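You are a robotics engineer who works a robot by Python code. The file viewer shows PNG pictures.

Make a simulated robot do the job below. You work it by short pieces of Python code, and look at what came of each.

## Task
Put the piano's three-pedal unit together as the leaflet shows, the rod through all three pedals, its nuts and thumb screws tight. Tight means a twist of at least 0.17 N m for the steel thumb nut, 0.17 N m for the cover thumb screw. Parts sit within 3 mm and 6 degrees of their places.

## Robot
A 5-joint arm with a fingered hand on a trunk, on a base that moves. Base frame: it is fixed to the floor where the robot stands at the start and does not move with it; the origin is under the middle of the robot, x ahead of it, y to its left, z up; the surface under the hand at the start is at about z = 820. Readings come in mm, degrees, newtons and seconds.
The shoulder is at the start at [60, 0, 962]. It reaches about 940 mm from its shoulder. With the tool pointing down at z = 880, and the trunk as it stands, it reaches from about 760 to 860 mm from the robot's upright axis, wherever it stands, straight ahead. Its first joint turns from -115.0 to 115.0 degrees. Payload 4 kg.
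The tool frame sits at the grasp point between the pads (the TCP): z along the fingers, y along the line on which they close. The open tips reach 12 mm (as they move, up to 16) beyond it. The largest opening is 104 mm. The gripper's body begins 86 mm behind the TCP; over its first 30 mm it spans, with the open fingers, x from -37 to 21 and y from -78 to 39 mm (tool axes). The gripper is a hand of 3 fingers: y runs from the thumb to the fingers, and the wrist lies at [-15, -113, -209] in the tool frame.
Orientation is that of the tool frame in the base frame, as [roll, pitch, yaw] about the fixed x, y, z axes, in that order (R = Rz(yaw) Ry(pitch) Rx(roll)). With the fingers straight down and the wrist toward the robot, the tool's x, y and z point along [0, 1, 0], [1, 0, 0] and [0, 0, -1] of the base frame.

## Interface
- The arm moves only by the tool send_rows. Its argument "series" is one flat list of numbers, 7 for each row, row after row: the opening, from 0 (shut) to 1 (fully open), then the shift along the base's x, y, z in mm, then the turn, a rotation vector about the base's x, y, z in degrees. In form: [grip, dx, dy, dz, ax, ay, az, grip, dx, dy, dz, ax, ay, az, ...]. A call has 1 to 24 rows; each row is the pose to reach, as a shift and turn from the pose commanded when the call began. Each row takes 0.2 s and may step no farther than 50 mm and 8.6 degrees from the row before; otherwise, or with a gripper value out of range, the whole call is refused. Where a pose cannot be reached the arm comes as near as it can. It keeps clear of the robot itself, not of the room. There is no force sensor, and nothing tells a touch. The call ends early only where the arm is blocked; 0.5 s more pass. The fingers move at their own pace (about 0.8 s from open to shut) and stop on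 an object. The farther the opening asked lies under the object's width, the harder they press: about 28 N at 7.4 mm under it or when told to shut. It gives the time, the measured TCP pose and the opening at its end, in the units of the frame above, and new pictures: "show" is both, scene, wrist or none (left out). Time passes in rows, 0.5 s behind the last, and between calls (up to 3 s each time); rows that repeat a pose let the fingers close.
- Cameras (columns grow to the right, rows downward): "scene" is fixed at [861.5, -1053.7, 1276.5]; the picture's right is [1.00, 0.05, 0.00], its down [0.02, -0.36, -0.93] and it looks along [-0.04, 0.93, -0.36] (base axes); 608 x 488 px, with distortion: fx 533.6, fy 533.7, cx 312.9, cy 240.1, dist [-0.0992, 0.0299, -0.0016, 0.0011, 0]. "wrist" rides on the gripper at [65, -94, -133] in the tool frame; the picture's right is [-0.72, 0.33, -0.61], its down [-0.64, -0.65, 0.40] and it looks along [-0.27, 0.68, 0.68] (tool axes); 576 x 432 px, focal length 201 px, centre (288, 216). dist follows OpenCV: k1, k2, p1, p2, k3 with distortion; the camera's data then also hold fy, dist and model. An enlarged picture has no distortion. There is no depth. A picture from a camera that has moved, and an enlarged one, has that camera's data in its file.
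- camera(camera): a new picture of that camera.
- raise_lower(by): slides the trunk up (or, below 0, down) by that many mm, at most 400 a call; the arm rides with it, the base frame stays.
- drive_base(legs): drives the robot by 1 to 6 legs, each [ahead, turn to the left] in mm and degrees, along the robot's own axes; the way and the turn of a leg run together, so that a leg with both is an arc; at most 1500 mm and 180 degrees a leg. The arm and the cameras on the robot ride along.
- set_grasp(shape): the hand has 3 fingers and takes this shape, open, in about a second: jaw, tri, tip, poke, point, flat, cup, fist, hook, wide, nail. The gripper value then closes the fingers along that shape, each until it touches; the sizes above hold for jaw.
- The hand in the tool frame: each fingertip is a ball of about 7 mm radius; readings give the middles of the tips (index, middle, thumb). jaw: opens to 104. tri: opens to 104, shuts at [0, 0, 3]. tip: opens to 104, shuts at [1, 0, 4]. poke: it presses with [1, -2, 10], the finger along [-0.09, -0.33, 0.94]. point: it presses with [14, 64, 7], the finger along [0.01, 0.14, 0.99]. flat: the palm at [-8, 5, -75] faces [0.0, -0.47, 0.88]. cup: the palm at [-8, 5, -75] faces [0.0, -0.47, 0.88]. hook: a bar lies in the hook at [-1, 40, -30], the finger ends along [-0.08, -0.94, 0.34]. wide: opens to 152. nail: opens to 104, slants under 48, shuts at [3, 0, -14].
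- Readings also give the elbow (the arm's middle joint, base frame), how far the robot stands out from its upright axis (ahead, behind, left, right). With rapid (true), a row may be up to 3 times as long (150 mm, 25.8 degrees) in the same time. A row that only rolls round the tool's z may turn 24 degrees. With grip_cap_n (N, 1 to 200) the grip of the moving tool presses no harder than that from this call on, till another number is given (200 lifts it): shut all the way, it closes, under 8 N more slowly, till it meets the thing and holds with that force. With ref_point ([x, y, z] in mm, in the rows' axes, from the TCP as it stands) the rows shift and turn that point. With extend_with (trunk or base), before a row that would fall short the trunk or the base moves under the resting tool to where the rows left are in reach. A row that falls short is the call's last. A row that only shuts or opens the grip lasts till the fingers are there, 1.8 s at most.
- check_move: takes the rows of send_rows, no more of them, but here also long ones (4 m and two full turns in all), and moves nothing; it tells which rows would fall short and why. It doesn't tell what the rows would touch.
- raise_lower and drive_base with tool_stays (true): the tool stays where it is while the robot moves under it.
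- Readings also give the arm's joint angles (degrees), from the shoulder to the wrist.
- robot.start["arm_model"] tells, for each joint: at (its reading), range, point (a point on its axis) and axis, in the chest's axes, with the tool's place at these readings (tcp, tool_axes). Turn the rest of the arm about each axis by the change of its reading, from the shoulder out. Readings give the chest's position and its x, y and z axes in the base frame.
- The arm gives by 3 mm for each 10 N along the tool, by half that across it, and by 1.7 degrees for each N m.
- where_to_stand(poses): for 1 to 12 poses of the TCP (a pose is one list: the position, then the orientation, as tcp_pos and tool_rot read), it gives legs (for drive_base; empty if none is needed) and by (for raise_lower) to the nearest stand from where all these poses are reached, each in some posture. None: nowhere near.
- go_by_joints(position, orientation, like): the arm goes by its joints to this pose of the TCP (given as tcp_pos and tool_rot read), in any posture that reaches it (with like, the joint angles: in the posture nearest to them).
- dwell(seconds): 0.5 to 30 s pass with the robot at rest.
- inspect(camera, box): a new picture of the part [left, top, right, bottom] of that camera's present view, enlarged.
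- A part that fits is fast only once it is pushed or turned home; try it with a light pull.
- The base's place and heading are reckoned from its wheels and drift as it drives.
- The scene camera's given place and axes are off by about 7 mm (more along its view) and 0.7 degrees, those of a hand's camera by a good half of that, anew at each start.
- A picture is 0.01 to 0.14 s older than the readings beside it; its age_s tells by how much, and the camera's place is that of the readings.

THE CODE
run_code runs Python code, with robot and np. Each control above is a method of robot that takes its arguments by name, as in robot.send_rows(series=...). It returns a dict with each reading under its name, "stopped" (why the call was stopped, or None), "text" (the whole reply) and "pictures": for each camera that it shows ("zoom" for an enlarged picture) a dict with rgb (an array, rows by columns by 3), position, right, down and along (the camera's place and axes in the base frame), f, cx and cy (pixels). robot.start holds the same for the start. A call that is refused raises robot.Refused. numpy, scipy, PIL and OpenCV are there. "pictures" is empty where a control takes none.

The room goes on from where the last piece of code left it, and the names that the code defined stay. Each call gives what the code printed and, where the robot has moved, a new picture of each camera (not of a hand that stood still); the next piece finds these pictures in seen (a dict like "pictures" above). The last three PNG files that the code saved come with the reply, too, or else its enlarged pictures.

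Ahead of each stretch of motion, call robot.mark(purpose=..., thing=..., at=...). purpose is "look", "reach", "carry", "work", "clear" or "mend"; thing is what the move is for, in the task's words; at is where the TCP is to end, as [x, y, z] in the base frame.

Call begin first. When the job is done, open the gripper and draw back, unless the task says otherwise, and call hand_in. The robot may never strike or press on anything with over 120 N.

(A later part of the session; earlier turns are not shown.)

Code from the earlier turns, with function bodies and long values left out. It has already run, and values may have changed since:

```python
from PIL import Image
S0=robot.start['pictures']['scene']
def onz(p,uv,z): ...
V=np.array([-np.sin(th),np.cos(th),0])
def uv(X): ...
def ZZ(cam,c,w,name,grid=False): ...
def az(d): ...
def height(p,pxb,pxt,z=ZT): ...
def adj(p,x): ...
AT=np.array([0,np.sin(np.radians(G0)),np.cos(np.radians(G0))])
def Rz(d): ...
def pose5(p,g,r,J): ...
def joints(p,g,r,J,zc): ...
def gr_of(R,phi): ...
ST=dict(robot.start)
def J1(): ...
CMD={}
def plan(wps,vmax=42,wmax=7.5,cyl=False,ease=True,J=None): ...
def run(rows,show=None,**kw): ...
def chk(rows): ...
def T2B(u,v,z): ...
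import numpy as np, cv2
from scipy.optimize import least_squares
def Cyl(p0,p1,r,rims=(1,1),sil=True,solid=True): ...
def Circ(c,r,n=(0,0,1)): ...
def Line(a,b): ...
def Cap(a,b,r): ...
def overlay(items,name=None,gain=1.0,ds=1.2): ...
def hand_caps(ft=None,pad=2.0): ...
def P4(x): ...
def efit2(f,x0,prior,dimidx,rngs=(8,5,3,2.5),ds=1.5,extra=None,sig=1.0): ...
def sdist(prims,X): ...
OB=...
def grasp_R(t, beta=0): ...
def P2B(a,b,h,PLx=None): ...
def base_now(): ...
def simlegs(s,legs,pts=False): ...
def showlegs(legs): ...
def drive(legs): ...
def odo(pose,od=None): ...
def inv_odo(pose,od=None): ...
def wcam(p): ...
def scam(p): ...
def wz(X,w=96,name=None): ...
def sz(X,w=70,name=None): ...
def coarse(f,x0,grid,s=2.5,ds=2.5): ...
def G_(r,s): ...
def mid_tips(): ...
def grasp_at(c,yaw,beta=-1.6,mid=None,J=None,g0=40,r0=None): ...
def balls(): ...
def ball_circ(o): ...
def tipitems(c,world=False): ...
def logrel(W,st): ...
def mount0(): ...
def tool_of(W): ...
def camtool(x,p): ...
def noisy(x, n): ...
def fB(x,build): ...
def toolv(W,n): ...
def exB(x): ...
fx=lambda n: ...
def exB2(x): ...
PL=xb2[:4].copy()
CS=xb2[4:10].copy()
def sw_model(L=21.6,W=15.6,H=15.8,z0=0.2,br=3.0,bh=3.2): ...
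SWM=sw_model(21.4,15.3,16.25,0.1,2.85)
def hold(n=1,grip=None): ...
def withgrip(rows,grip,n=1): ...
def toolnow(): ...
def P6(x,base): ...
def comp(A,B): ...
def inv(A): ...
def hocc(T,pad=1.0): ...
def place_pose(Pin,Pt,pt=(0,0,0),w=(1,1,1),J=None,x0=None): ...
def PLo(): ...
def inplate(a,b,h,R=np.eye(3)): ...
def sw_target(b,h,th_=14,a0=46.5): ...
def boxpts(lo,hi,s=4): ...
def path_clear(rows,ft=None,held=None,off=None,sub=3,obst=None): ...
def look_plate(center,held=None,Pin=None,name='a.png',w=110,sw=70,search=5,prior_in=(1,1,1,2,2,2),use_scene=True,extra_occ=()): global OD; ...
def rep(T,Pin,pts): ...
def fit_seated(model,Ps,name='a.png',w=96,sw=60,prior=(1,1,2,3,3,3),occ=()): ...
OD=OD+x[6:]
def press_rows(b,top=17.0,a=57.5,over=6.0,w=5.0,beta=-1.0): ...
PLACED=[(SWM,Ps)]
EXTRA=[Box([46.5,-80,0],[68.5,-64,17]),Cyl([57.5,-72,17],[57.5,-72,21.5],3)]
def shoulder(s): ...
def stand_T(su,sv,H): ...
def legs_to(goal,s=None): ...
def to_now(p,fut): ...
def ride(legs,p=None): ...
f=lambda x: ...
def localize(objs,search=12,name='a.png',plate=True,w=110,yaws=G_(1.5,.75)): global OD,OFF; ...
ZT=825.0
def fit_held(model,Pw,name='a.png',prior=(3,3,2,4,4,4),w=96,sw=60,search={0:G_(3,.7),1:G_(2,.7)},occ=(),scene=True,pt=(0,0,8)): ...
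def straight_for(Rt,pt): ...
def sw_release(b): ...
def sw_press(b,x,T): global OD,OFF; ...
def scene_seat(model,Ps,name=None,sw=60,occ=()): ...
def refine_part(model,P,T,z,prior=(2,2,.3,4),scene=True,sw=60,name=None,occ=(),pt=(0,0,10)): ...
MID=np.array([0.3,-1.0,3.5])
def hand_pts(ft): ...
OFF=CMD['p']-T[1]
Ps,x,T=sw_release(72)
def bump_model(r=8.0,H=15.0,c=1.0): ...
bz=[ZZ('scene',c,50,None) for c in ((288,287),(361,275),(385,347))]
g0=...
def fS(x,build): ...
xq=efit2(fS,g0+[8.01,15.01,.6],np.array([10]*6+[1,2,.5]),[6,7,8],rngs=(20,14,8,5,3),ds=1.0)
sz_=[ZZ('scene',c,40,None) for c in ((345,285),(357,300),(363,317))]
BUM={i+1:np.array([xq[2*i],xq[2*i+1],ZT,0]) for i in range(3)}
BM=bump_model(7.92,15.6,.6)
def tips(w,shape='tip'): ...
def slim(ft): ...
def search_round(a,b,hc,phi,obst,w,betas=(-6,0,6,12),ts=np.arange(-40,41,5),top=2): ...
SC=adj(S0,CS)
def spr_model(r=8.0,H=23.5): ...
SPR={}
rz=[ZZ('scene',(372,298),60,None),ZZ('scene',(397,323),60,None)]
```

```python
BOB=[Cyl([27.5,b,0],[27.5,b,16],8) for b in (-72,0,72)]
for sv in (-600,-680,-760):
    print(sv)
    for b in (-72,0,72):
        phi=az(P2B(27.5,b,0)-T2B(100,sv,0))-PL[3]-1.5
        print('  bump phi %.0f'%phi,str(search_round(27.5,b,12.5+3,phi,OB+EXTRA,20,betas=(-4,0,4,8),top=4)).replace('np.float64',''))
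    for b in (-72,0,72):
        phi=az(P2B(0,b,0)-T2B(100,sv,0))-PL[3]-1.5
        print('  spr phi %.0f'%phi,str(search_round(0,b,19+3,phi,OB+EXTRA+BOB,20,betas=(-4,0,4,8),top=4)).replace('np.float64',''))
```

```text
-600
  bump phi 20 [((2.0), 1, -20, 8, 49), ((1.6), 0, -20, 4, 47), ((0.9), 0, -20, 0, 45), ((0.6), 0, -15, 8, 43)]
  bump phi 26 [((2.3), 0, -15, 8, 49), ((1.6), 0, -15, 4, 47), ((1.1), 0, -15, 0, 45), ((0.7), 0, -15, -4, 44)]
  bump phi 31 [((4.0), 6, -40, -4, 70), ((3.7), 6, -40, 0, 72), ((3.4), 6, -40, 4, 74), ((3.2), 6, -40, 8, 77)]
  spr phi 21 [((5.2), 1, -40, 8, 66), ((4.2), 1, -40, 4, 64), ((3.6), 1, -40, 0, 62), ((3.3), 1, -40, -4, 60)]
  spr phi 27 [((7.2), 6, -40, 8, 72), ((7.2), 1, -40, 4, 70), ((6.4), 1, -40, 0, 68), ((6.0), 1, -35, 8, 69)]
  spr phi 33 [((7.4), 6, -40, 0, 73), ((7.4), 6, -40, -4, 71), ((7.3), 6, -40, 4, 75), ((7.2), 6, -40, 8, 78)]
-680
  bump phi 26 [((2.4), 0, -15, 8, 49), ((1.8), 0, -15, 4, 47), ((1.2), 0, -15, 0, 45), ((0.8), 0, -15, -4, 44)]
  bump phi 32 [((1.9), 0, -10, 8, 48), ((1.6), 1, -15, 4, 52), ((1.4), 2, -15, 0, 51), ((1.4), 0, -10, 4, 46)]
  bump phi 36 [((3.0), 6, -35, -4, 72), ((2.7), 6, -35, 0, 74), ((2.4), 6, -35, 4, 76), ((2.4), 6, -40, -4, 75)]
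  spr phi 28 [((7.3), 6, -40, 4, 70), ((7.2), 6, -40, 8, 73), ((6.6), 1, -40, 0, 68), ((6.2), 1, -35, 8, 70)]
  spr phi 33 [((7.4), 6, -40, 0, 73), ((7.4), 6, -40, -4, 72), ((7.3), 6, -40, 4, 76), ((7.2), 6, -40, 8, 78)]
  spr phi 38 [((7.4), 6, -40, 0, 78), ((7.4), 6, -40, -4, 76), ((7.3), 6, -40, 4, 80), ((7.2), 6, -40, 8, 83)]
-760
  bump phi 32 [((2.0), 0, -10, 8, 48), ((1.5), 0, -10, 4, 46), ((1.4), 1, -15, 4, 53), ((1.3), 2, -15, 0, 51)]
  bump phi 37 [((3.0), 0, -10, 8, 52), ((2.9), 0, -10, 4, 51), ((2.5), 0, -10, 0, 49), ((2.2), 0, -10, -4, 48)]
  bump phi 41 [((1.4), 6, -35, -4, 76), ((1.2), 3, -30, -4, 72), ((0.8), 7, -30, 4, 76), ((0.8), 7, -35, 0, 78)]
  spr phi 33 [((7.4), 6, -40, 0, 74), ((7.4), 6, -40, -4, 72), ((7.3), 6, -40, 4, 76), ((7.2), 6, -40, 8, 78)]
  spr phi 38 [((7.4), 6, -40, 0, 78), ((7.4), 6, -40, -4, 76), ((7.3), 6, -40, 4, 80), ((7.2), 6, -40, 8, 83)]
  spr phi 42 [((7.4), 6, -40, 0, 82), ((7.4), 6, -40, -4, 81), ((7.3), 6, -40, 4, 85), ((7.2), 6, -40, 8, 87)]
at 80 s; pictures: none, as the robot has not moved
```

```python
def gr_tb(t,beta):
    Rg=grasp_R(t,beta); g,r,_=gr_of(Rg,az(Rg@AT)); return g,r
def grasp_gr(c,g,r,J=None,mid=None):
    mid=MID if mid is None else mid; J=J1() if J is None else J; p=np.array(c,float)
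    for k in range(3): R,phi=pose5(p,g,r,J); p=np.array(c)-R@mid
    return p,R
def opos(P): return odo(P4(P))[1]
legs=[[-465,0]]; showlegs(legs); fut=simlegs(base_now(),legs)
g,r_=gr_tb(-18,4); print(g,r_)
p,R=grasp_gr(opos(BUM[1])+[0,0,12.5],g,r_,shoulder(fut)); ph=to_now(p+[0,0,110],fut); ride(legs,ph)
rows=plan([(CMD['p']+[0,0,30],CMD['g'],CMD['r'],10/104),(CMD['p']+[0,0,85],CMD['g'],CMD['r'],18/104),(ph,g,r_,26/104)]); print(len(rows),chk(rows),path_clear(rows,tips(15)))
robot.mark(purpose='reach',thing='rubber bumper',at=p.tolist())
r=run(rows); r=drive(legs)
scene_seat(SWM,Ps,occ=PLACED[:2])
T,Zs=localize([(BM,P4(BUM[1]),96)],name=None)
BUM[1],s=refine_part(BM,BUM[1],T,Zs[0][0],prior=(2,2,.3,.01),name='b.png')
```

```text
legs [[-465, 0]] centre [ 100.25 -691.43] heading 89.5 shoulder [ 100.77 -631.43] gaps (19, 374)
36.90065635505168 -30.890990901493414
tcp rides u 670.0 673.0 v -359.0 -10.0 z 949.0
9 ['every row is in reach'] -1/c1 12/c0 25/c6 39/c6 47/c6 68/c6 97/c6 99/c-1 99/c-1
t 82.8 tcp [622.8 256.4 949.1] err [-0.1  -0.39 -0.33] rot err [ 0.07  0.14 -0.16] w 25.7 q [71.6, 19.1, 0.0, 95.0, 0.0, 29.0, -30.7] chest [179.9, -172.9, 962.6]
 t 85.7 base [ 344.4  -606.9   111.24] shoulder [ 100.48 -630.55  962.98] heading 89.93537551993668 tcp [ 669.73 -446.58  947.9 ] w 25.7
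fit [(47, 0.34)] sd [0.15 0.1  0.13 0.81 0.64 0.84]
seat [-0.07  0.    0.73  0.14  0.06  0.17]
fit [(81, 0.62), (1281, 0.35)] sd [0.08 0.07 0.11 0.03]
OD [ 6.5  -2.14 -1.52 -0.9 ] change [-2.94  3.14 -0.11  0.07]
OFF [ 2.38 -0.07  0.15]
fit [(100, 0.13), (101, 0.15)] sd [0.07 0.49 0.24 0.01 0.27 0.47 0.37]
part [ 779.27 -173.38  825.     -0.  ] [ 0.09  0.21  0.   -0.  ] wrist offset [-0.14 -0.05 -0.05]
at 86 s; pictures: scene, wrist, b.png
```

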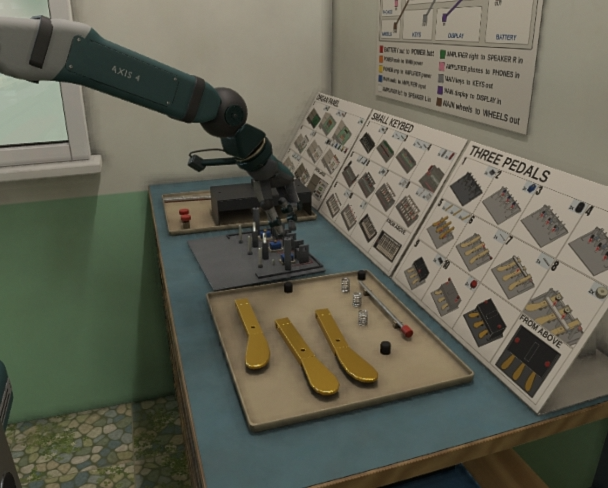

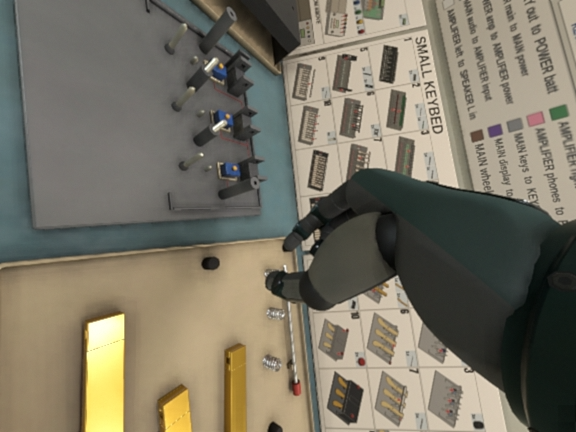

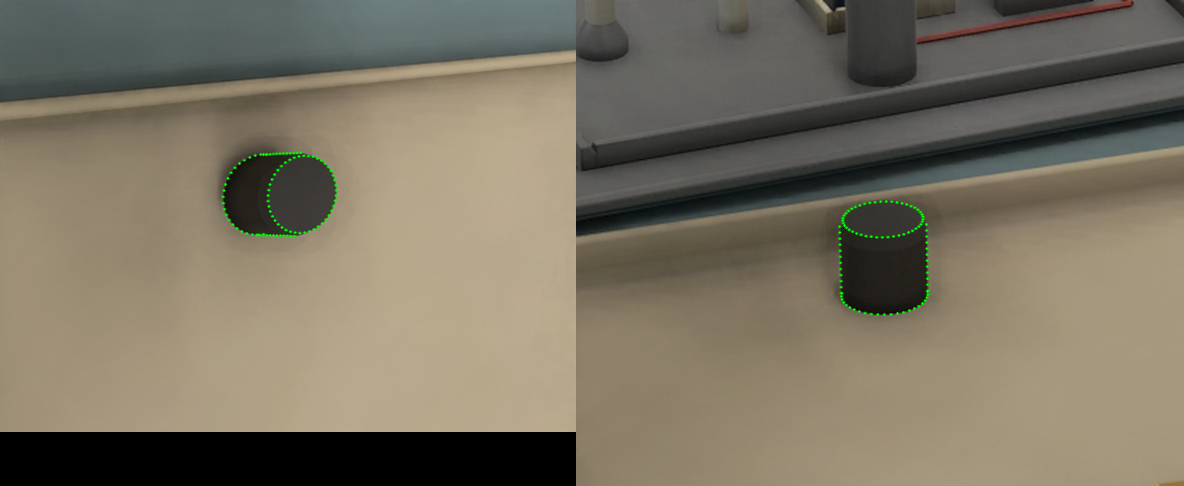

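```python
def camray(c,px): d=c['R']@np.array([(px[0]-c['cx'])/c['f'],(px[1]-c['cy'])/c['f'],1]); return c['o'],d/np.linalg.norm(d)
o,d=camray(wcam(Zs[0][0]),(288,77)); Ro,o=inv_odo((np.eye(3),o)); d=Ro@d
zz=sz(BUM[1][:3]+[0,0,10],60); o2,d2=camray(scam(zz),(304,191))
A=np.array([[d@V,-d2@V],[d[2],-d2[2]]]); k=np.linalg.solve(A,[(o2-o)@V,(o2-o)[2]]); print('rim top',uv(o+k[0]*d))
p,R=grasp_gr(s[:3]+[0,0,12.3],g,r_)
rows=plan([(p+OFF+[0,0,30],g,r_,26/104),(p+OFF,g,r_,26/104)],vmax=30)
r=run(withgrip(rows,0.0),grip_cap_n=8); print(ST['fingertips'])
T,Pin=fit_held(BM,P4(BUM[1]),prior=(2,2,1,3,3,.01),search={0:G_(2,.7),1:G_(2,.7)})
```

```text
rim top [ 664.91 -421.79  834.68]
t 88.5 tcp [ 785.9 -174.7  839.5] err [-1.58 -0.06  0.28] rot err [ 0.2  -0.03  0.01] w 14.1 q [71.6, 27.0, 0.0, 102.5, 0.0, 13.6, -30.7] chest [344.4, -607.1, 963.0]
[[1.8, 11.8, 4.3], [-8.5, -4.2, -53.8], [0.7, -13.0, 2.7]]
fit [(54, 0.19), (58, 0.24)] sd [0.12 0.61 0.32 0.6  0.56 0.01 0.46 0.58 0.42]
moved [ 0.26  0.12  1.24  0.53  0.77  0.   -0.08 -0.5  -0.49]
tips in part frame [array([ 3.06, 11.94,  8.42]), array([-10.17,   5.12,  67.71]), array([ -7.02, -10.51,  12.04])] off [3.24 0.36 1.07]
at 88 s; pictures: scene, wrist, a.png
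```

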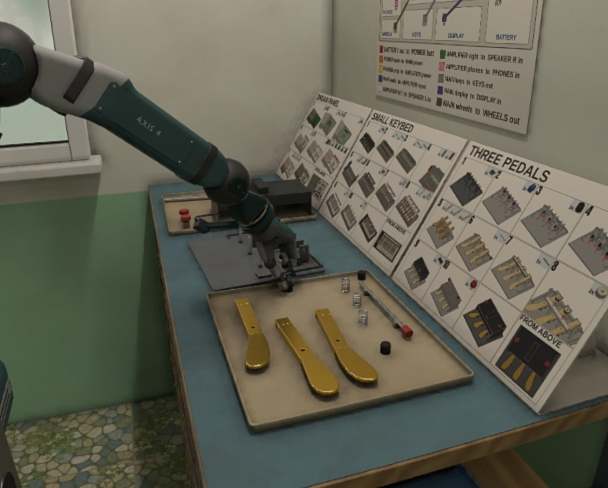

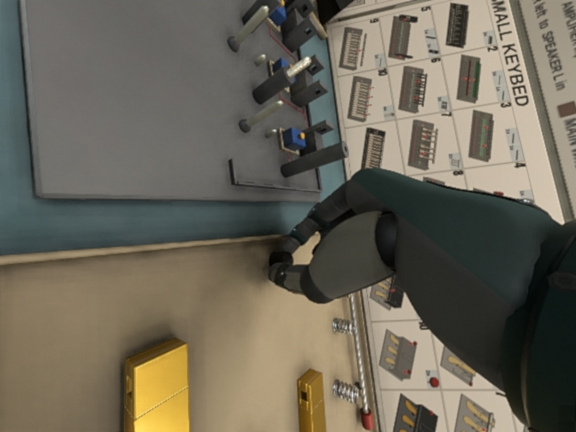

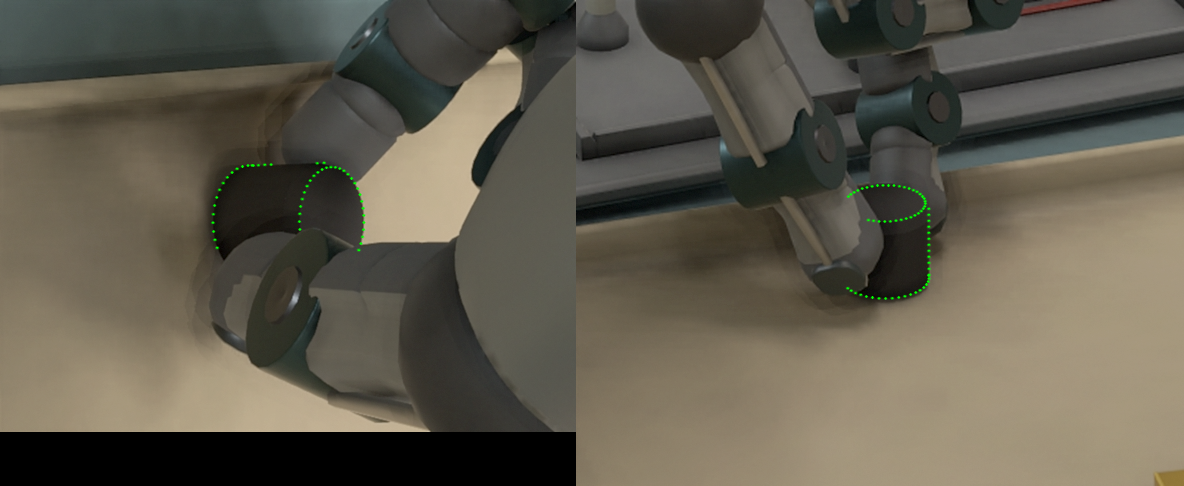

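```python
def cylpts(r,H): return np.array([[r*np.cos(a),r*np.sin(a),z] for a in np.radians(np.arange(0,360,30)) for z in (0,H/2,H)])
def round_place(Pin,a,b,h):
    """keeps the held round part upright, its foot at plate (a,b,h)"""
    X=inplate(a,b,h)[1]; J=J1()
    def pr(x):
        p=X.copy()
        for k in range(4): R,phi=pose5(p,x[0],x[1],J); p=X-R@Pin[1]
        return p,R
    s=least_squares(lambda x:(pr(x)[1]@Pin[0][:,2])[:2]*57,[CMD['g'],CMD['r']]); p,R=pr(s.x); return p,s.x[0],s.x[1],R
def hclear(R,p,ft,obst=None):
    T=comp(inv(PLo()),(R,p)); P,r,k=slim(ft); d=sdist(OB+EXTRA if obst is None else obst,P@T[0].T+T[1])-r; return {int(j):round(float(d[k==j].min()),1) for j in np.unique(k) if d[k==j].min()<6}
BP=cylpts(8,15.6)
for h in (20,8,5,3,1):
    p,g,r_,R=round_place(Pin,27.5,-72,h); print(h,g,r_,hclear(R,p,np.array(ST['fingertips'])),hclear(R,p,tips(20)))
p,g,r_,R=round_place(Pin,27.5,-72,20); OFF=(OFF+CMD['p']-T[1])/2
rows=plan([(CMD['p']+[0,0,35],CMD['g'],CMD['r'],0),(p*.7+CMD['p']*.3+[0,0,62],g,r_,0),(p+OFF+[0,0,45],g,r_,0),(p+OFF,g,r_,0)],vmax=30); print(len(rows),chk(rows),path_clear(rows,held=(Pin,BP)))
```

```text
20 37.205678900462594 -32.211657119619346 {0: 4.9, 1: 1.1, 2: 3.0, 6: 5.8} {1: 4.0, 2: 5.5}
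8 37.205678900462594 -32.211657119619346 {0: 4.4, 1: -1.6, 2: -0.3, 6: 3.7, 7: 2.0} {0: 3.7, 1: 0.9, 2: 2.2, 7: 4.6}
5 37.205678900462594 -32.211657119619346 {0: 4.0, 1: -2.3, 2: -0.8, 6: 3.6, 7: 1.4} {0: 3.7, 1: 0.4, 2: 1.7, 7: 4.1}
3 37.205678900462594 -32.211657119619346 {0: 3.1, 1: -2.8, 2: -1.0, 6: 3.6, 7: 1.2} {0: 2.7, 1: 0.0, 2: 1.2, 7: 3.9}
1 37.205678900462594 -32.211657119619346 {0: 2.4, 1: -3.1, 2: -1.1, 6: 3.5, 7: 0.9} {0: 1.3, 1: -0.2, 2: 1.1, 6: 5.8, 7: 3.5}
9 ['every row is in reach'] 31/c2/47 34/c2/51 29/c1/55 19/c1/32 14/c0/16 14/c0/13 14/c1/16 3/c1/17 1/c1/11
at 88 s; pictures: scene, wrist
```

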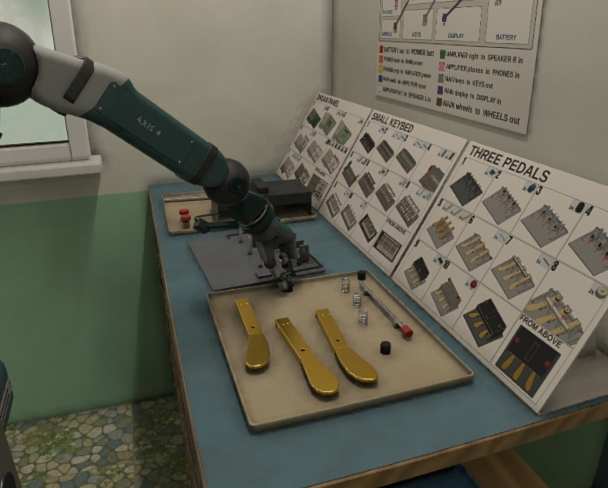

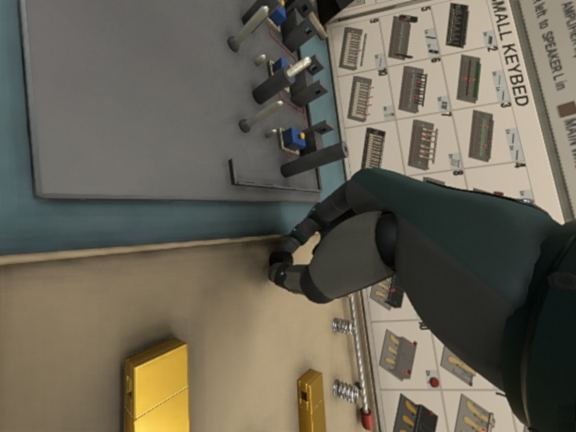

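```python
robot.mark(purpose='carry',thing='rubber bumper',at=(p-[0,0,15]).tolist())
p,g,r_,R=round_place(Pin,27.5,-72,23)
rows=plan([(CMD['p']+[0,0,35],CMD['g'],CMD['r'],0),(p*.7+CMD['p']*.3+[0,0,62],g,r_,0),(p+OFF+[0,0,42],g,r_,0),(p+OFF,g,r_,0)],vmax=30)
r=run(rows); print(ST['fingertips'])
T,Pin=look_plate((27,-72,10),BM,Pin,search=3,extra_occ=PLACED,prior_in=(1.5,1.5,1,3,3,.01)); rep(T,Pin,[(0,0,0),(0,0,15.6)]); OFF=CMD['p']-T[1]; print(OFF)
def skel(ft=None):
    M=[]
    for c in hand_caps(ft,0)[:8]: M.append(Line(c['a'],c['b']))
    return M
zf=wz(T[0]@np.array([0,20,-15])+T[1],150); zg=sz(inv_odo(T)[1]+[0,0,20],80)
overlay([(wcam(zf),skel(),T,[]),(scam(zg),skel(),inv_odo(T),[])],'b.png');
```

```text
t 90.7 tcp [747.4 -65.5 866.4] err [-0.99 -2.82  2.38] rot err [-0.22  0.37 -0.3 ] w 14.8 q [61.8, 32.1, 0.0, 89.4, 0.0, 21.6, -32.0] chest [344.4, -607.1, 963.0]
[[1.6, 12.2, 3.8], [-7.8, -2.8, -54.9], [0.5, -13.6, 3.0]]
fit [(130, 0.43), (951, 0.36)] sd [0.16 0.09 0.11 0.04]
OD [ 7.27 -3.73 -0.4  -0.97] change [ 0.76 -1.59  1.13 -0.07]
fit [(55, 0.17), (60, 0.17)] sd [0.36 0.15 0.31 0.57 0.53 0.01 0.36 0.46 0.3 ]
in hand [ 0.51 -0.13 -0.08 -0.04 -0.39  0.    0.01 -0.03 -0.1 ]
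part in plate [array([ 27.88, -72.24,  23.01]), array([ 27.89, -72.2 ,  38.61])] rpy [ -0.15  -0.01 -14.42]
[ 1.92  1.69 -0.62]
at 91 s; pictures: scene, wrist, a.png, b.png
```

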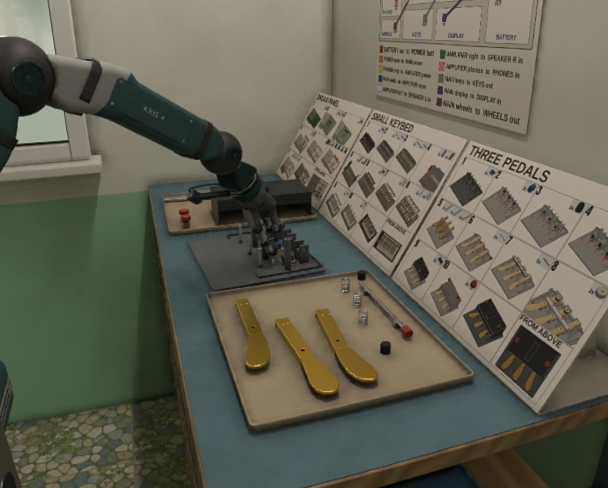

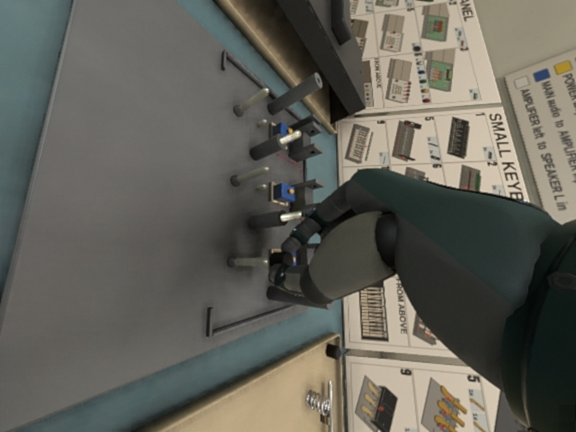

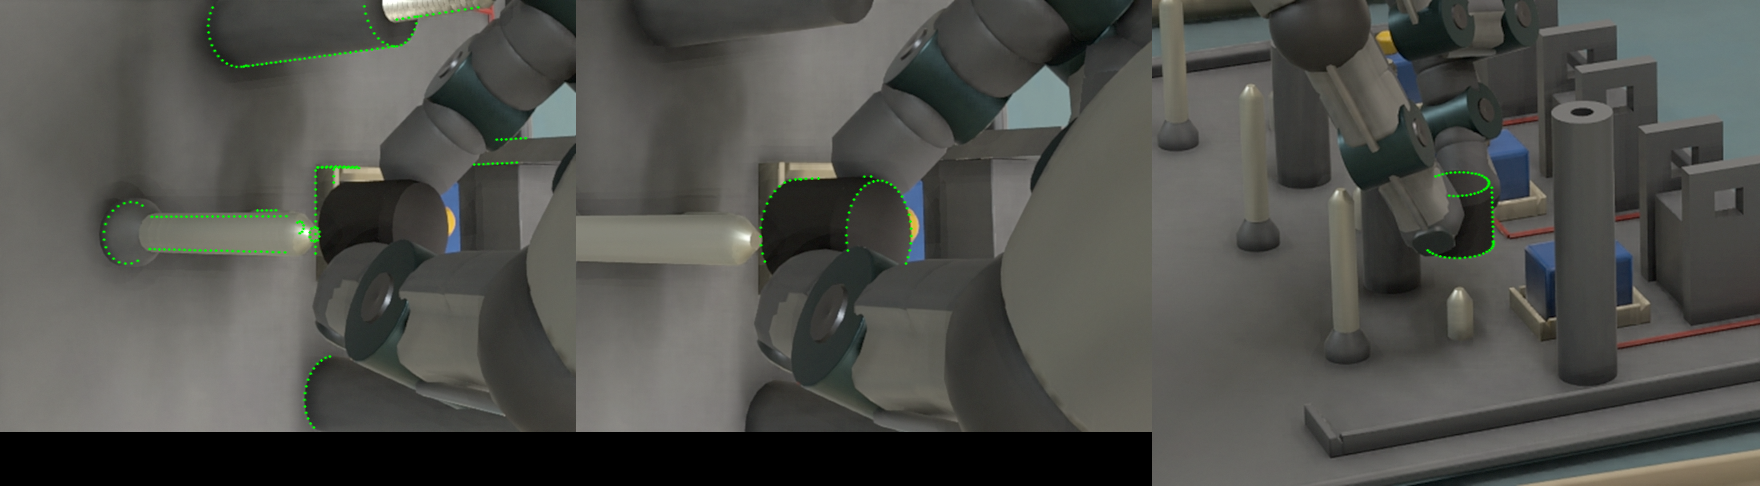

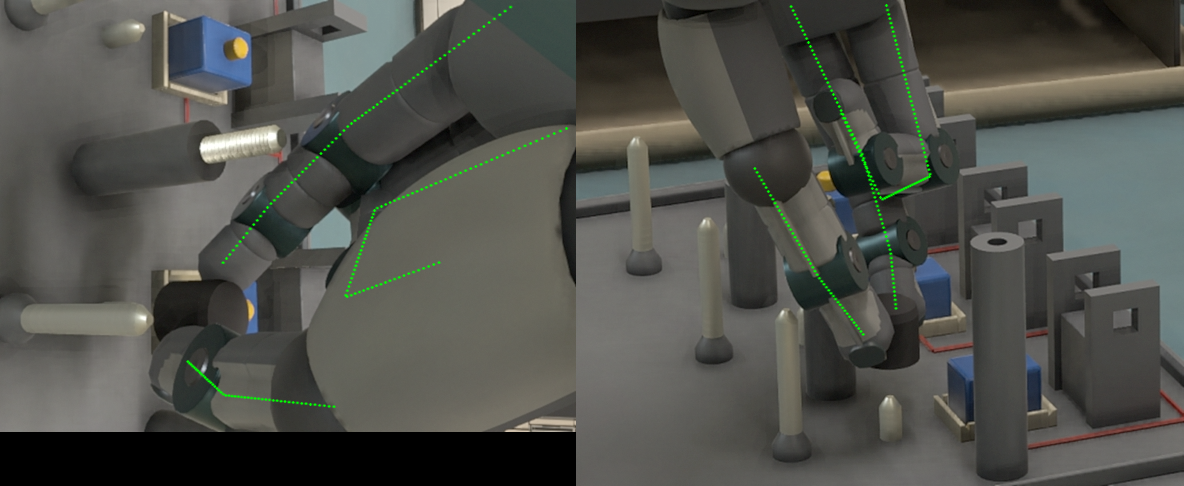

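```python
def tri2(rs):
    A=np.zeros((3,3));b=np.zeros(3)
    for o,d in rs: M=np.eye(3)-np.outer(d,d);A+=M;b+=M@o
    return np.linalg.solve(A,b)
def ray_tool(c,px,Tp): o,d=camray(c,px); return Tp[0].T@(o-Tp[1]),Tp[0].T@d
Tw=inv_odo(T)
print('DIP',tri2([ray_tool(wcam(zf),(272,222),T),ray_tool(scam(zg),(315,247),Tw)]))
print('DIP discs',tri2([ray_tool(wcam(zf),(248,200),T),ray_tool(scam(zg),(291,254),Tw)]))
print('thumb IP +x disc',tri2([ray_tool(wcam(zf),(198,366),T),ray_tool(scam(zg),(223,284),Tw)]))
o,d=ray_tool(wcam(zf),(348,152),T); print('PIP ray',[ (o+d*(z-o[2])/d[2]).round(1) for z in (-33,-36,-39)])
o,d=ray_tool(wcam(zf),(320,124),T); print('PIP disc ray',[ (o+d*(z-o[2])/d[2]).round(1) for z in (-33,-36,-39)])
o,d=ray_tool(scam(zg),(191,174),Tw); print('thumb MCP ray',[ (o+d*(y-o[1])/d[1]).round(1) for y in (-34,-37,-40)])
o,d=ray_tool(scam(zg),(310,158),Tw); print('mid DIP -x disc ray',[ (o+d*(y-o[1])/d[1]).round(1) for y in (-6,-3,0)])
o,d=ray_tool(scam(zg),(368,156),Tw); print('mid PIP -x disc ray',[ (o+d*(y-o[1])/d[1]).round(1) for y in (20,24,28)])
print([ (c['a'].round(1),c['b'].round(1)) for c in hand_caps(None,0)[:8]])
```

```text
DIP [  0.99  19.33 -11.49]
DIP discs [  8.62  19.83 -11.11]
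thumb IP +x disc [  8.1  -24.91 -16.84]
PIP ray [array([  2.4,  28.7, -33. ]), array([  4.4,  25. , -36. ]), array([  6.4,  21.3, -39. ])]
PIP disc ray [array([ 11.3,  29.2, -33. ]), array([ 13. ,  25.4, -36. ]), array([ 14.7,  21.7, -39. ])]
thumb MCP ray [array([  2.7, -34. , -48.6]), array([  1.2, -37. , -49.1]), array([ -0.3, -40. , -49.6])]
mid DIP -x disc ray [array([-17.8,  -6. , -40.5]), array([-16.4,  -3. , -40. ]), array([-15. ,   0. , -39.4])]
mid PIP -x disc ray [array([-22.3,  20. , -32.8]), array([-20.5,  24. , -32.1]), array([-18.7,  28. , -31.4])]
[(array([ 1.6, 12.2,  3.8]), array([  3.2,  23.5, -10. ])), (array([  3.2,  23.5, -10. ]), array([  6.3,  32.2, -36. ])), (array([  6.3,  32.2, -36. ]), array([ 12.,  29., -84.])), (array([-16.,  29., -84.]), array([-13.,  28., -27.])), (array([-13.,  28., -27.]), array([-10.,   0., -29.])), (array([-10.,   0., -29.]), array([ -7.8,  -2.8, -54.9])), (array([  0.5, -13.6,   3. ]), array([  1.5, -26.8, -18. ])), (array([  1.5, -26.8, -18. ]), array([  4. , -37.4, -52. ]))]
at 91 s; pictures: none, as the robot has not moved
```

```python
def hand_caps(ft=None,pad=2.0):
    ft=np.array(ST['fingertips'] if ft is None else ft); C=[]
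    i,m,t=ft
    def finger(tip,mx):
        dy=tip[1]-12.2; dip=np.array([tip[0]+(mx-tip[0])*.1,20.3+.9*dy,-11.3]); pip=np.array([tip[0]+(mx-tip[0])*.4,27.3+.68*dy,-34.5-.05*max(dy,0)]); mcp=np.array([mx,27,-80.])
        return [Cap(tip,dip,7.2+pad),Cap(dip,pip,9.0+pad),Cap(pip,mcp,9.0+pad)]
    C+=finger(i,8)
    if m[2]<-25:
        k=np.clip((-46.5-m[2])/10,0,1.3); pip=np.array([-12,27-3*k,-29-3*k]); dip=np.array([-9.5,0-3*k,-31-9*k])
        C+=[Cap([-15,27,-80],pip,9.0+pad),Cap(pip,dip,9.0+pad),Cap(dip,m,7.2+pad)]
    else: C+=finger(m,-15)
    dy=t[1]+13.6; ip=np.array([t[0],-25+.8*dy,-17.]); mcp=np.array([1.2,-37+.4*dy,-49.])
    C+=[Cap(t,ip,7.7+pad),Cap(ip,mcp,9.6+pad),Cap(mcp+[0,0,-6],[4,-33,-95],14+pad),Cap([5,-55,-120],[5,20,-92],20+pad),Cap([-12,-55,-120],[-12,20,-92],17+pad),Cap([-15,-55,-130],[-15,-113,-209],36+pad)]
    return C
for h in (8,5,3,1):
    p,g,r_,R=round_place(Pin,27.5,-72,h); print(h,hclear(R,p,np.array(ST['fingertips'])),hclear(R,p,tips(20)))
p,g,r_,R=round_place(Pin,27.5,-72,3.5)
rows=plan([(p+OFF,g,r_,0)],vmax=6); r=run(rows); print(ST['fingertips'])
T,Pin1=look_plate((27,-72,10),BM,Pin,search=2,extra_occ=PLACED,prior_in=(1.5,1.5,3,3,3,.01)); rep(T,Pin1,[(0,0,0),(0,0,15.6)]); print(CMD['p']-T[1])
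```

```text
8 {0: 5.1, 1: -0.6, 2: -2.1, 6: 3.8, 7: 2.1} {0: 4.0, 1: 1.0, 2: 0.2, 7: 4.3}
5 {0: 4.7, 1: -1.8, 2: -2.9, 6: 3.8, 7: 1.6} {0: 4.0, 1: 0.1, 2: -0.5, 6: 6.0, 7: 3.9}
3 {0: 3.7, 1: -2.4, 2: -3.4, 6: 3.8, 7: 1.4} {0: 3.0, 1: -0.4, 2: -1.1, 6: 6.0, 7: 3.7}
1 {0: 3.0, 1: -3.0, 2: -3.5, 6: 3.8, 7: 1.2} {0: 1.6, 1: -0.9, 2: -1.4, 6: 5.9, 7: 3.5}
t 92.2 tcp [748.  -64.9 845.5] err [ 0.04 -2.25  0.99] rot err [-0.18 -0.03  0.06] w 14.9 q [61.8, 33.7, 0.0, 90.2, 0.0, 19.3, -31.9] chest [344.4, -607.1, 963.0]
[[1.6, 12.2, 3.8], [-7.7, -4.3, -55.7], [1.1, -14.0, 2.8]]
fit [(92, 0.38), (841, 0.37)] sd [0.17 0.09 0.09 0.04]
OD [ 7.14 -3.28 -0.54 -0.92] change [-0.13  0.45 -0.14  0.04]
fit [(53, 0.25), (57, 0.36)] sd [0.42 0.16 0.34 0.64 0.71 0.01 0.4  0.46 0.32]
in hand [-0.73 -0.02  0.26  0.26  1.64 -0.    0.02  0.01  0.  ]
part in plate [array([ 27.66, -71.55,   4.05]), array([ 28.08, -71.71,  19.64])] rpy [  0.21   1.64 -14.44]
[ 1.45  0.61 -0.77]
at 92 s; pictures: scene, wrist, a.png
```

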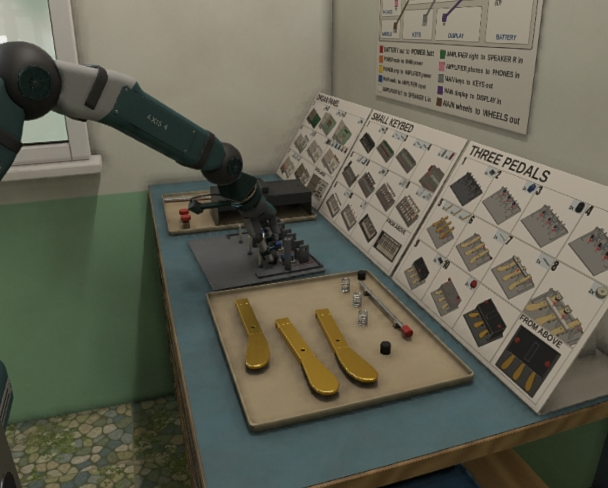

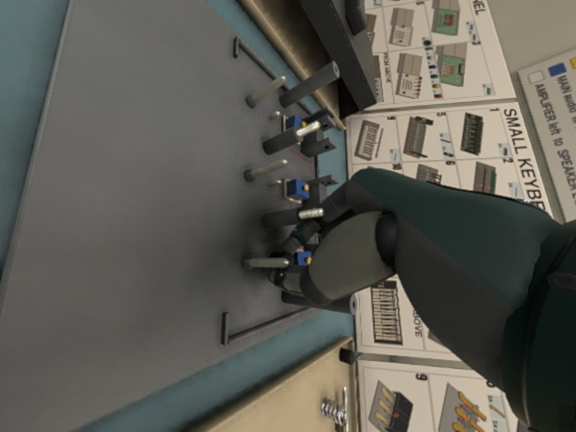

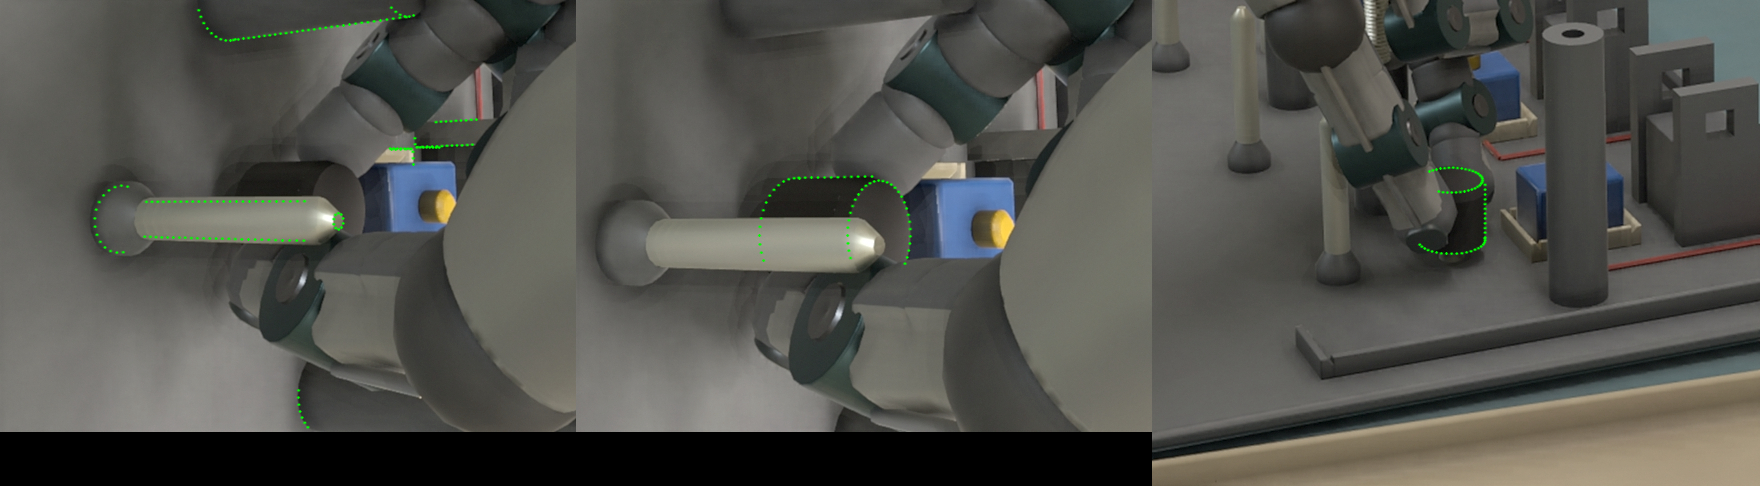

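```python
r=run(hold(1,21/104)); print(ST['fingertips'])
Pb=comp(P4(PL),(np.eye(3),np.array([27.5,-72,0]))); x,T=fit_seated(BM,comp(Pb,(np.eye(3),np.array([0,0,1.5]))),occ=PLACED,prior=(1,1,3,3,3,.01))
```

```text
t 93.3 tcp [747.9 -64.9 845.3] err [-0.06 -2.25  0.79] rot err [-0.18 -0.03  0.06] w 21.5 q [61.8, 33.7, 0.0, 90.2, 0.0, 19.2, -32.0] chest [344.4, -607.1, 963.0]
[[1.3, 17.1, 4.2], [-8.0, -4.6, -50.2], [1.4, -18.2, 3.6]]
fit [(54, 0.27), (55, 0.26), (118, 0.55), (989, 0.34)] sd [0.14 0.11 0.09 0.55 0.72 0.01 0.14 0.07 0.08 0.04]
seat error [-0.13  0.33 -0.5   0.21 -0.32 -0.  ] od change [ 0.11 -0.02  0.05  0.  ]
at 93 s; pictures: scene, wrist, a.png
```

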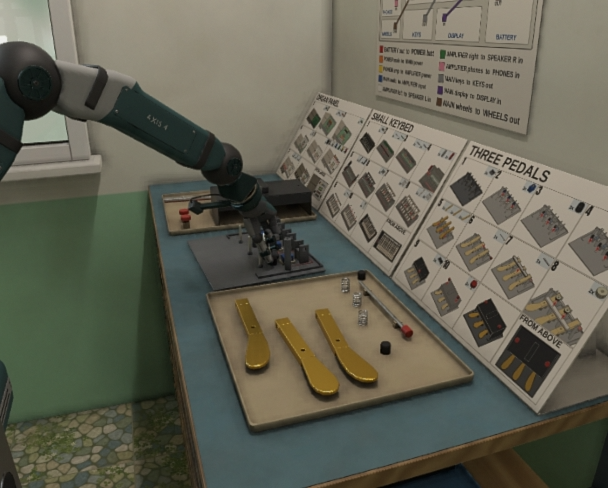

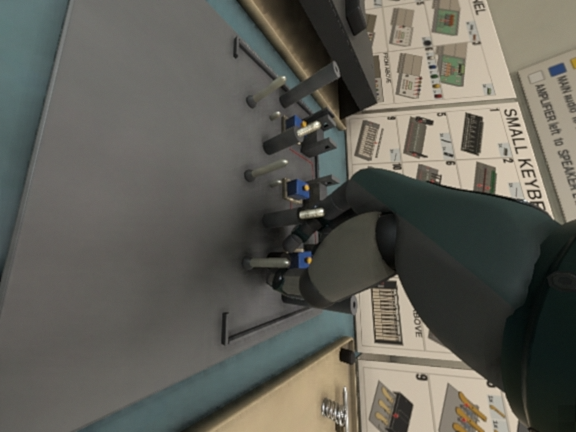

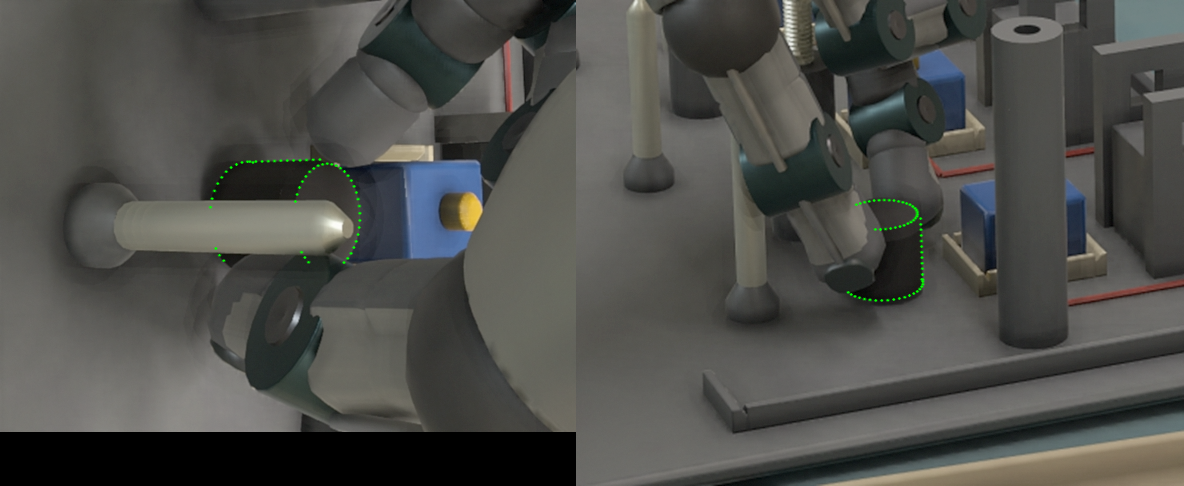

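```python
def best_press(a,b,top,g0,r0,off=2.5,over=3):
    ft=tips(0); q=ft[0]+[0,-off,0]; best=None
    for dg in (0,-3,-6):
        for dr in (0,4,8,12,16,-4):
            g,r=g0+dg,r0+dr; p,R=grasp_gr(inplate(a,b,top+6.8)[1],g,r,mid=q)
            c=min([6]+list(hclear(R,p-[0,0,over],ft).values()))-0.04*abs(dr)-0.04*abs(dg)
            if best is None or c>best[0]: best=(c,p,g,r,R)
    return best
def round_press(a,b,top,x,T,thing,up=13):
    global OD,OFF
    OD=OD+x[6:]; OFF=CMD['p']-T[1]
    c,p,g,r_,R=best_press(a,b,top,CMD['g'],CMD['r']); print('press',round(c,1),g,r_)
    zup=max(CMD['p'][2]+up,p[2]+OFF[2]+5)
    rows=plan([(np.r_[CMD['p'][:2],zup],CMD['g'],CMD['r'],19/104),(np.r_[(p+OFF)[:2],zup],g,r_,0),(p+OFF+[0,0,-1],g,r_,0),(p+OFF+[0,0,-7],g,r_,0)],vmax=5,wmax=6)
    print(len(rows),[min([9]+list(hclear(w[2],w[1]-OFF,tips(w[0]*104)).values())) for w in rows[:-1]])
    robot.mark(purpose='work',thing=thing,at=p.tolist()); return rows
rows=round_press(27.5,-72,16.6,x,T,'rubber bumper')
```

```text
press 1.6 36.92587628133711 -27.748175223002928
8 [0.7, 1.9, 3.4, 2.9, 4.4, 2.6, -0.2]
at 93 s; pictures: none, as the robot has not moved
```

```python
r=run(rows); print(ST['fingertips']); PLACED.append((BM,Pb)); EXTRA.append(Cyl([27.5,-72,0],[27.5,-72,16],8))
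g,r_=gr_tb(-36,-3); p,R=grasp_gr(opos(BUM[2])+[0,0,13.7],g,r_); print(g,r_,az(R[:,1])-21.3,joints(p,g,r_,J1(),963))
rows=plan([(CMD['p']+[0,0,30],CMD['g'],CMD['r'],4/104),(CMD['p']+[0,0,72],CMD['g'],CMD['r'],12/104),(p+OFF+[-20,0,72],g,r_,23/104),(p+OFF+[0,0,30],g,r_,23/104)],vmax=35); print(len(rows),chk(rows),path_clear(rows,tips(10)))
robot.mark(purpose='reach',thing='rubber bumper',at=p.tolist())
r=run(rows)
scene_seat(BM,Pb,occ=PLACED[:3])
T,Zs=localize([(BM,P4(BUM[2]),96)],search=3,name=None,plate=260)
BUM[2],s=refine_part(BM,BUM[2],T,Zs[0][0],prior=(2,2,.3,.01),name='b.png')
```

```text
t 95.4 tcp [747.2 -66.1 855.9] err [-0.29  2.38  8.47] rot err [ 0.41 -0.51  0.14] w 0.0 q [62.2, 32.5, 0.0, 90.7, 0.0, 19.3, -27.7] chest [344.0, -607.3, 963.1]
[[1.0, 5.9, 4.0], [-7.4, -2.4, -49.1], [0.5, -4.7, 1.9]]
52.14047181917718 -48.027516586396096 52.028801236450974 (np.float64(36.846584214233175), np.float64(43.57085415609449), np.float64(80.89085989449516), np.float64(3.397814130233158), np.float64(576.6281410208065))
10 ['every row is in reach'] -2/c0 11/c1 21/c6 17/c6 20/c6 43/c6 69/c1 88/c9 81/c9 75/c20
t 97.8 tcp [ 922.7 -122.2  871.5] err [-2.03 -1.69  0.75] rot err [-0.27  0.24  0.04] w 23.4 q [74.4, 40.8, 0.0, 80.0, 0.0, 7.3, -48.2] chest [344.5, -607.0, 963.1]
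fit [(82, 0.22)] sd [0.11 0.1  0.13 0.65 0.51 1.  ]
seat [ 0.07 -0.   -0.06  0.37 -0.   -0.  ]
fit [(81, 0.19), (286, 0.37)] sd [0.06 0.13 0.06 0.05]
OD [ 7.56 -3.02 -0.9  -0.68] change [ 0.31  0.27 -0.42  0.25]
OFF [ 2.06  0.74 -0.92]
fit [(99, 0.14), (101, 0.23)] sd [0.07 0.49 0.23 0.01 0.41 0.46 0.28]
part [ 917.15 -116.42  825.      0.  ] [0.22 0.06 0.   0.  ] wrist offset [-0.17 -0.02 -0.01]
at 98 s; pictures: scene, wrist, b.png
```

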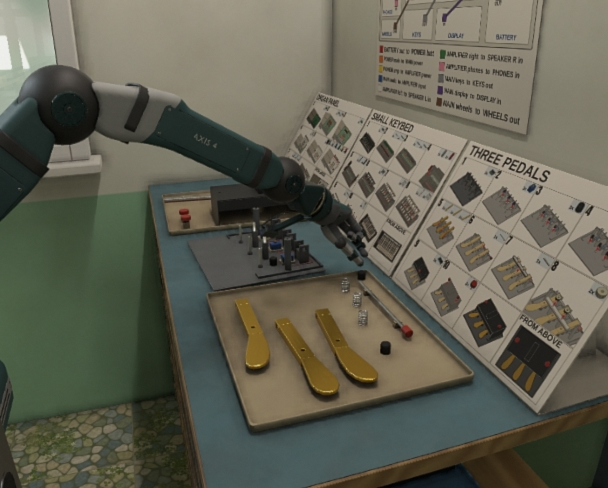

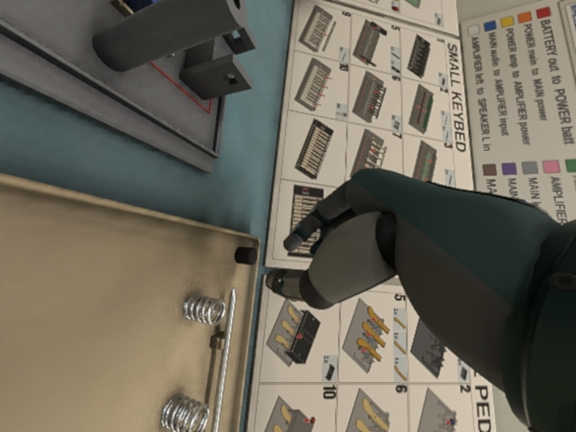

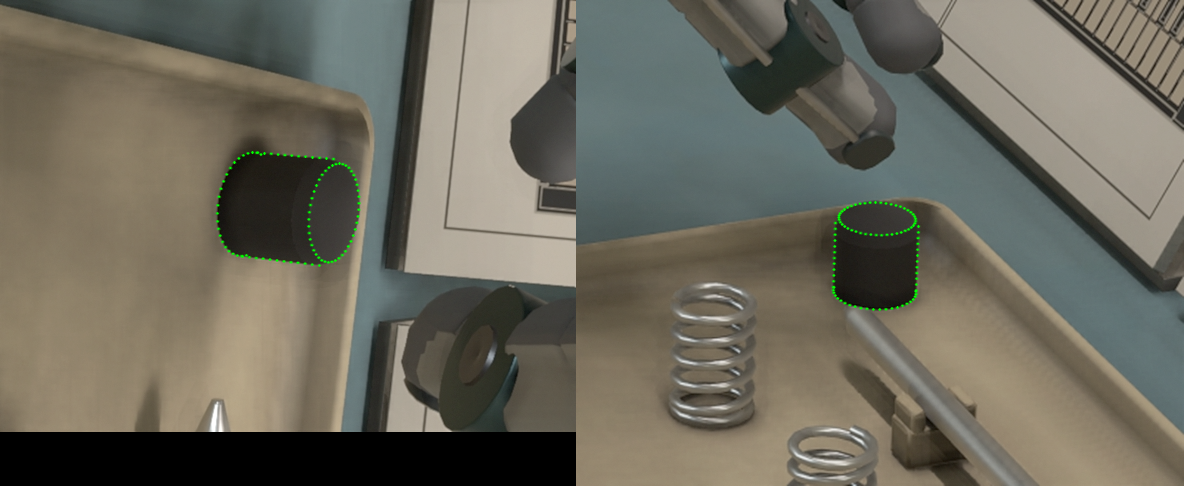

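```python
MID=np.array([0.9,-0.5,3.5])
p,R=grasp_gr(s[:3]+[0,0,13.6],g,r_); ft=tips(21.5)
print([uv(inv_odo((np.eye(3),R@t+p))[1])-[0,0,ZT] for t in ft[[0,2]]])
rows=plan([(p+OFF-R[:,1]*.7+[0,0,12],g,r_,21.5/104),(p+OFF-R[:,1]*.7,g,r_,21.5/104)],vmax=10)
r=run(withgrip(rows,0.0),grip_cap_n=8); print(ST['fingertips'])
T,Pin=fit_held(BM,P4(BUM[2]),prior=(2,2,1,3,3,.01),search={0:G_(2,.7),1:G_(2,.7)})
```

```text
[array([ 823.74, -427.34,   14.67]), array([ 801.57, -456.33,   13.7 ])]
t 100.4 tcp [ 924.6 -120.8  842.2] err [-1.01 -0.12  2.09] rot err [-0.18 -0.    0.11] w 12.8 q [74.5, 43.5, 0.0, 80.6, 0.0, 4.0, -48.2] chest [344.4, -607.1, 963.0]
[[0.6, 12.3, 3.9], [-9.0, -2.8, -50.3], [1.0, -13.0, 2.7]]
fit [(60, 0.15), (57, 0.22)] sd [0.1  0.63 0.32 0.57 0.58 0.01 0.53 0.58 0.34]
moved [ 0.14 -0.34  0.67 -1.7  -1.21  0.   -0.34 -0.34 -0.49]
tips in part frame [array([ 4.83, 11.57, 13.83]), array([-22.07,   0.06,  62.84]), array([ -3.17, -12.44,  12.84])] off [ 1.35  0.9  -0.69]
at 100 s; pictures: scene, wrist, a.png
```

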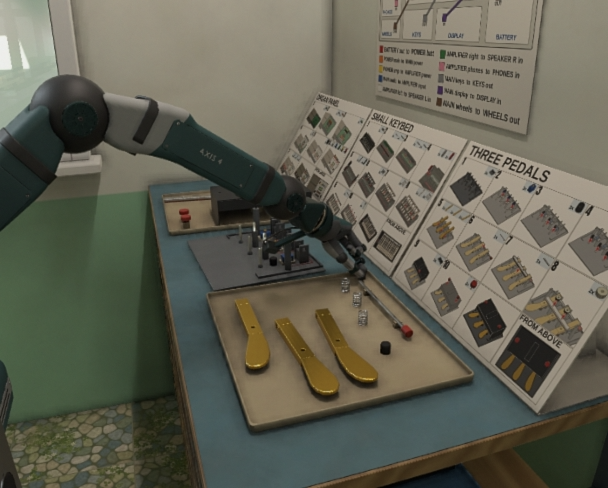

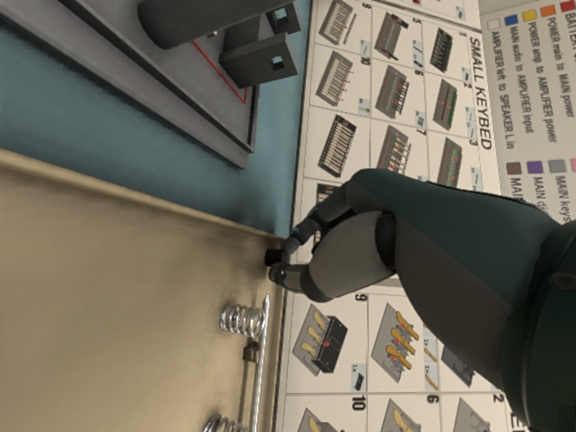

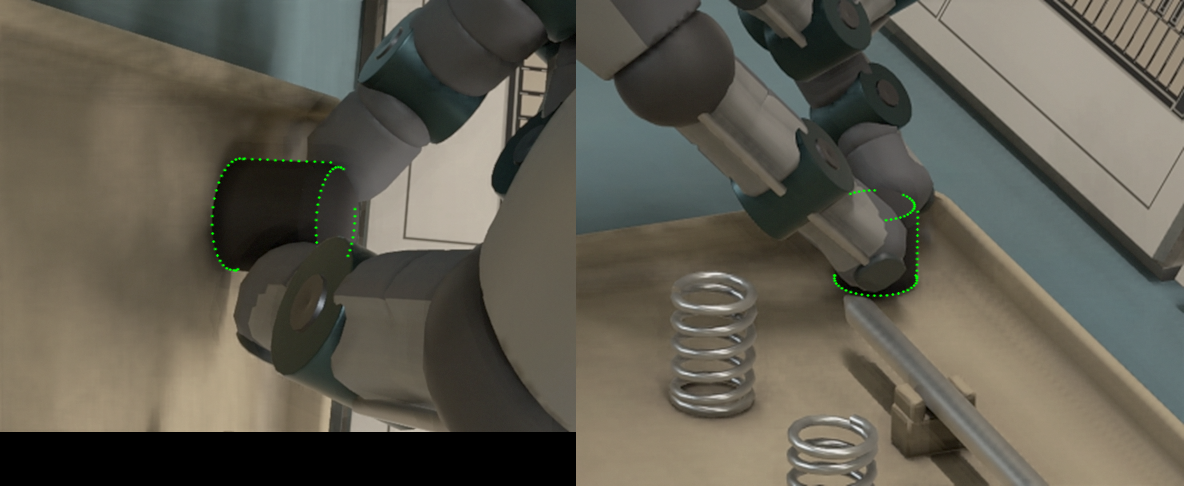

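```python
def scan(Pin,a,b,hs,wopen=20):
    for h in hs:
        p,g,r_,R=round_place(Pin,a,b,h); print(h,hclear(R,p,np.array(ST['fingertips'])),hclear(R,p,tips(wopen)))
scan(Pin,27.5,72,(40,30,20,12,6,3,1))
p,g,r_,R=round_place(Pin,27.5,72,22); OFF=(OFF+CMD['p']-T[1])/2
rows=plan([(CMD['p']+[0,0,35],CMD['g'],CMD['r'],0),(p*.3+CMD['p']*.7+[0,0,78],g,r_,0),(p+OFF+[0,0,62],g,r_,0),(p+OFF+[0,0,25],g,r_,0),(p+OFF,g,r_,0)],vmax=35); print(len(rows),chk(rows),path_clear(rows,held=(Pin,BP)))
```

```text
40 {} {0: 5.8, 1: 4.8}
30 {} {0: 5.8, 1: 4.7, 6: 5.5}
20 {3: 5.6, 4: 5.6} {0: 5.8, 1: 4.7, 6: 2.4}
12 {3: 4.9, 4: 4.9, 6: 5.6, 7: 4.6} {0: 5.8, 1: 4.7, 6: 2.0, 7: 2.2}
6 {3: 4.9, 4: 4.9, 6: 5.6, 7: 4.3} {0: 5.8, 1: 4.7, 6: 2.0, 7: 1.8}
3 {0: 5.4, 3: 4.9, 4: 4.9, 6: 4.7, 7: 4.3} {0: 5.8, 1: 4.7, 6: 2.0, 7: 1.8}
1 {0: 4.7, 3: 4.9, 4: 4.9, 6: 4.1, 7: 4.3} {0: 5.8, 1: 4.7, 6: 2.0, 7: 1.8}
14 ['every row is in reach'] 64/c9/73 73/c20/76 85/c9/78 75/c0/69 57/c7/51 45/c7/44 44/c7/44 50/c6/45 49/c6/45 38/c6/30 33/c6/29 14/c0/23 8/c1/17 6/c3/12
at 100 s; pictures: scene, wrist
```

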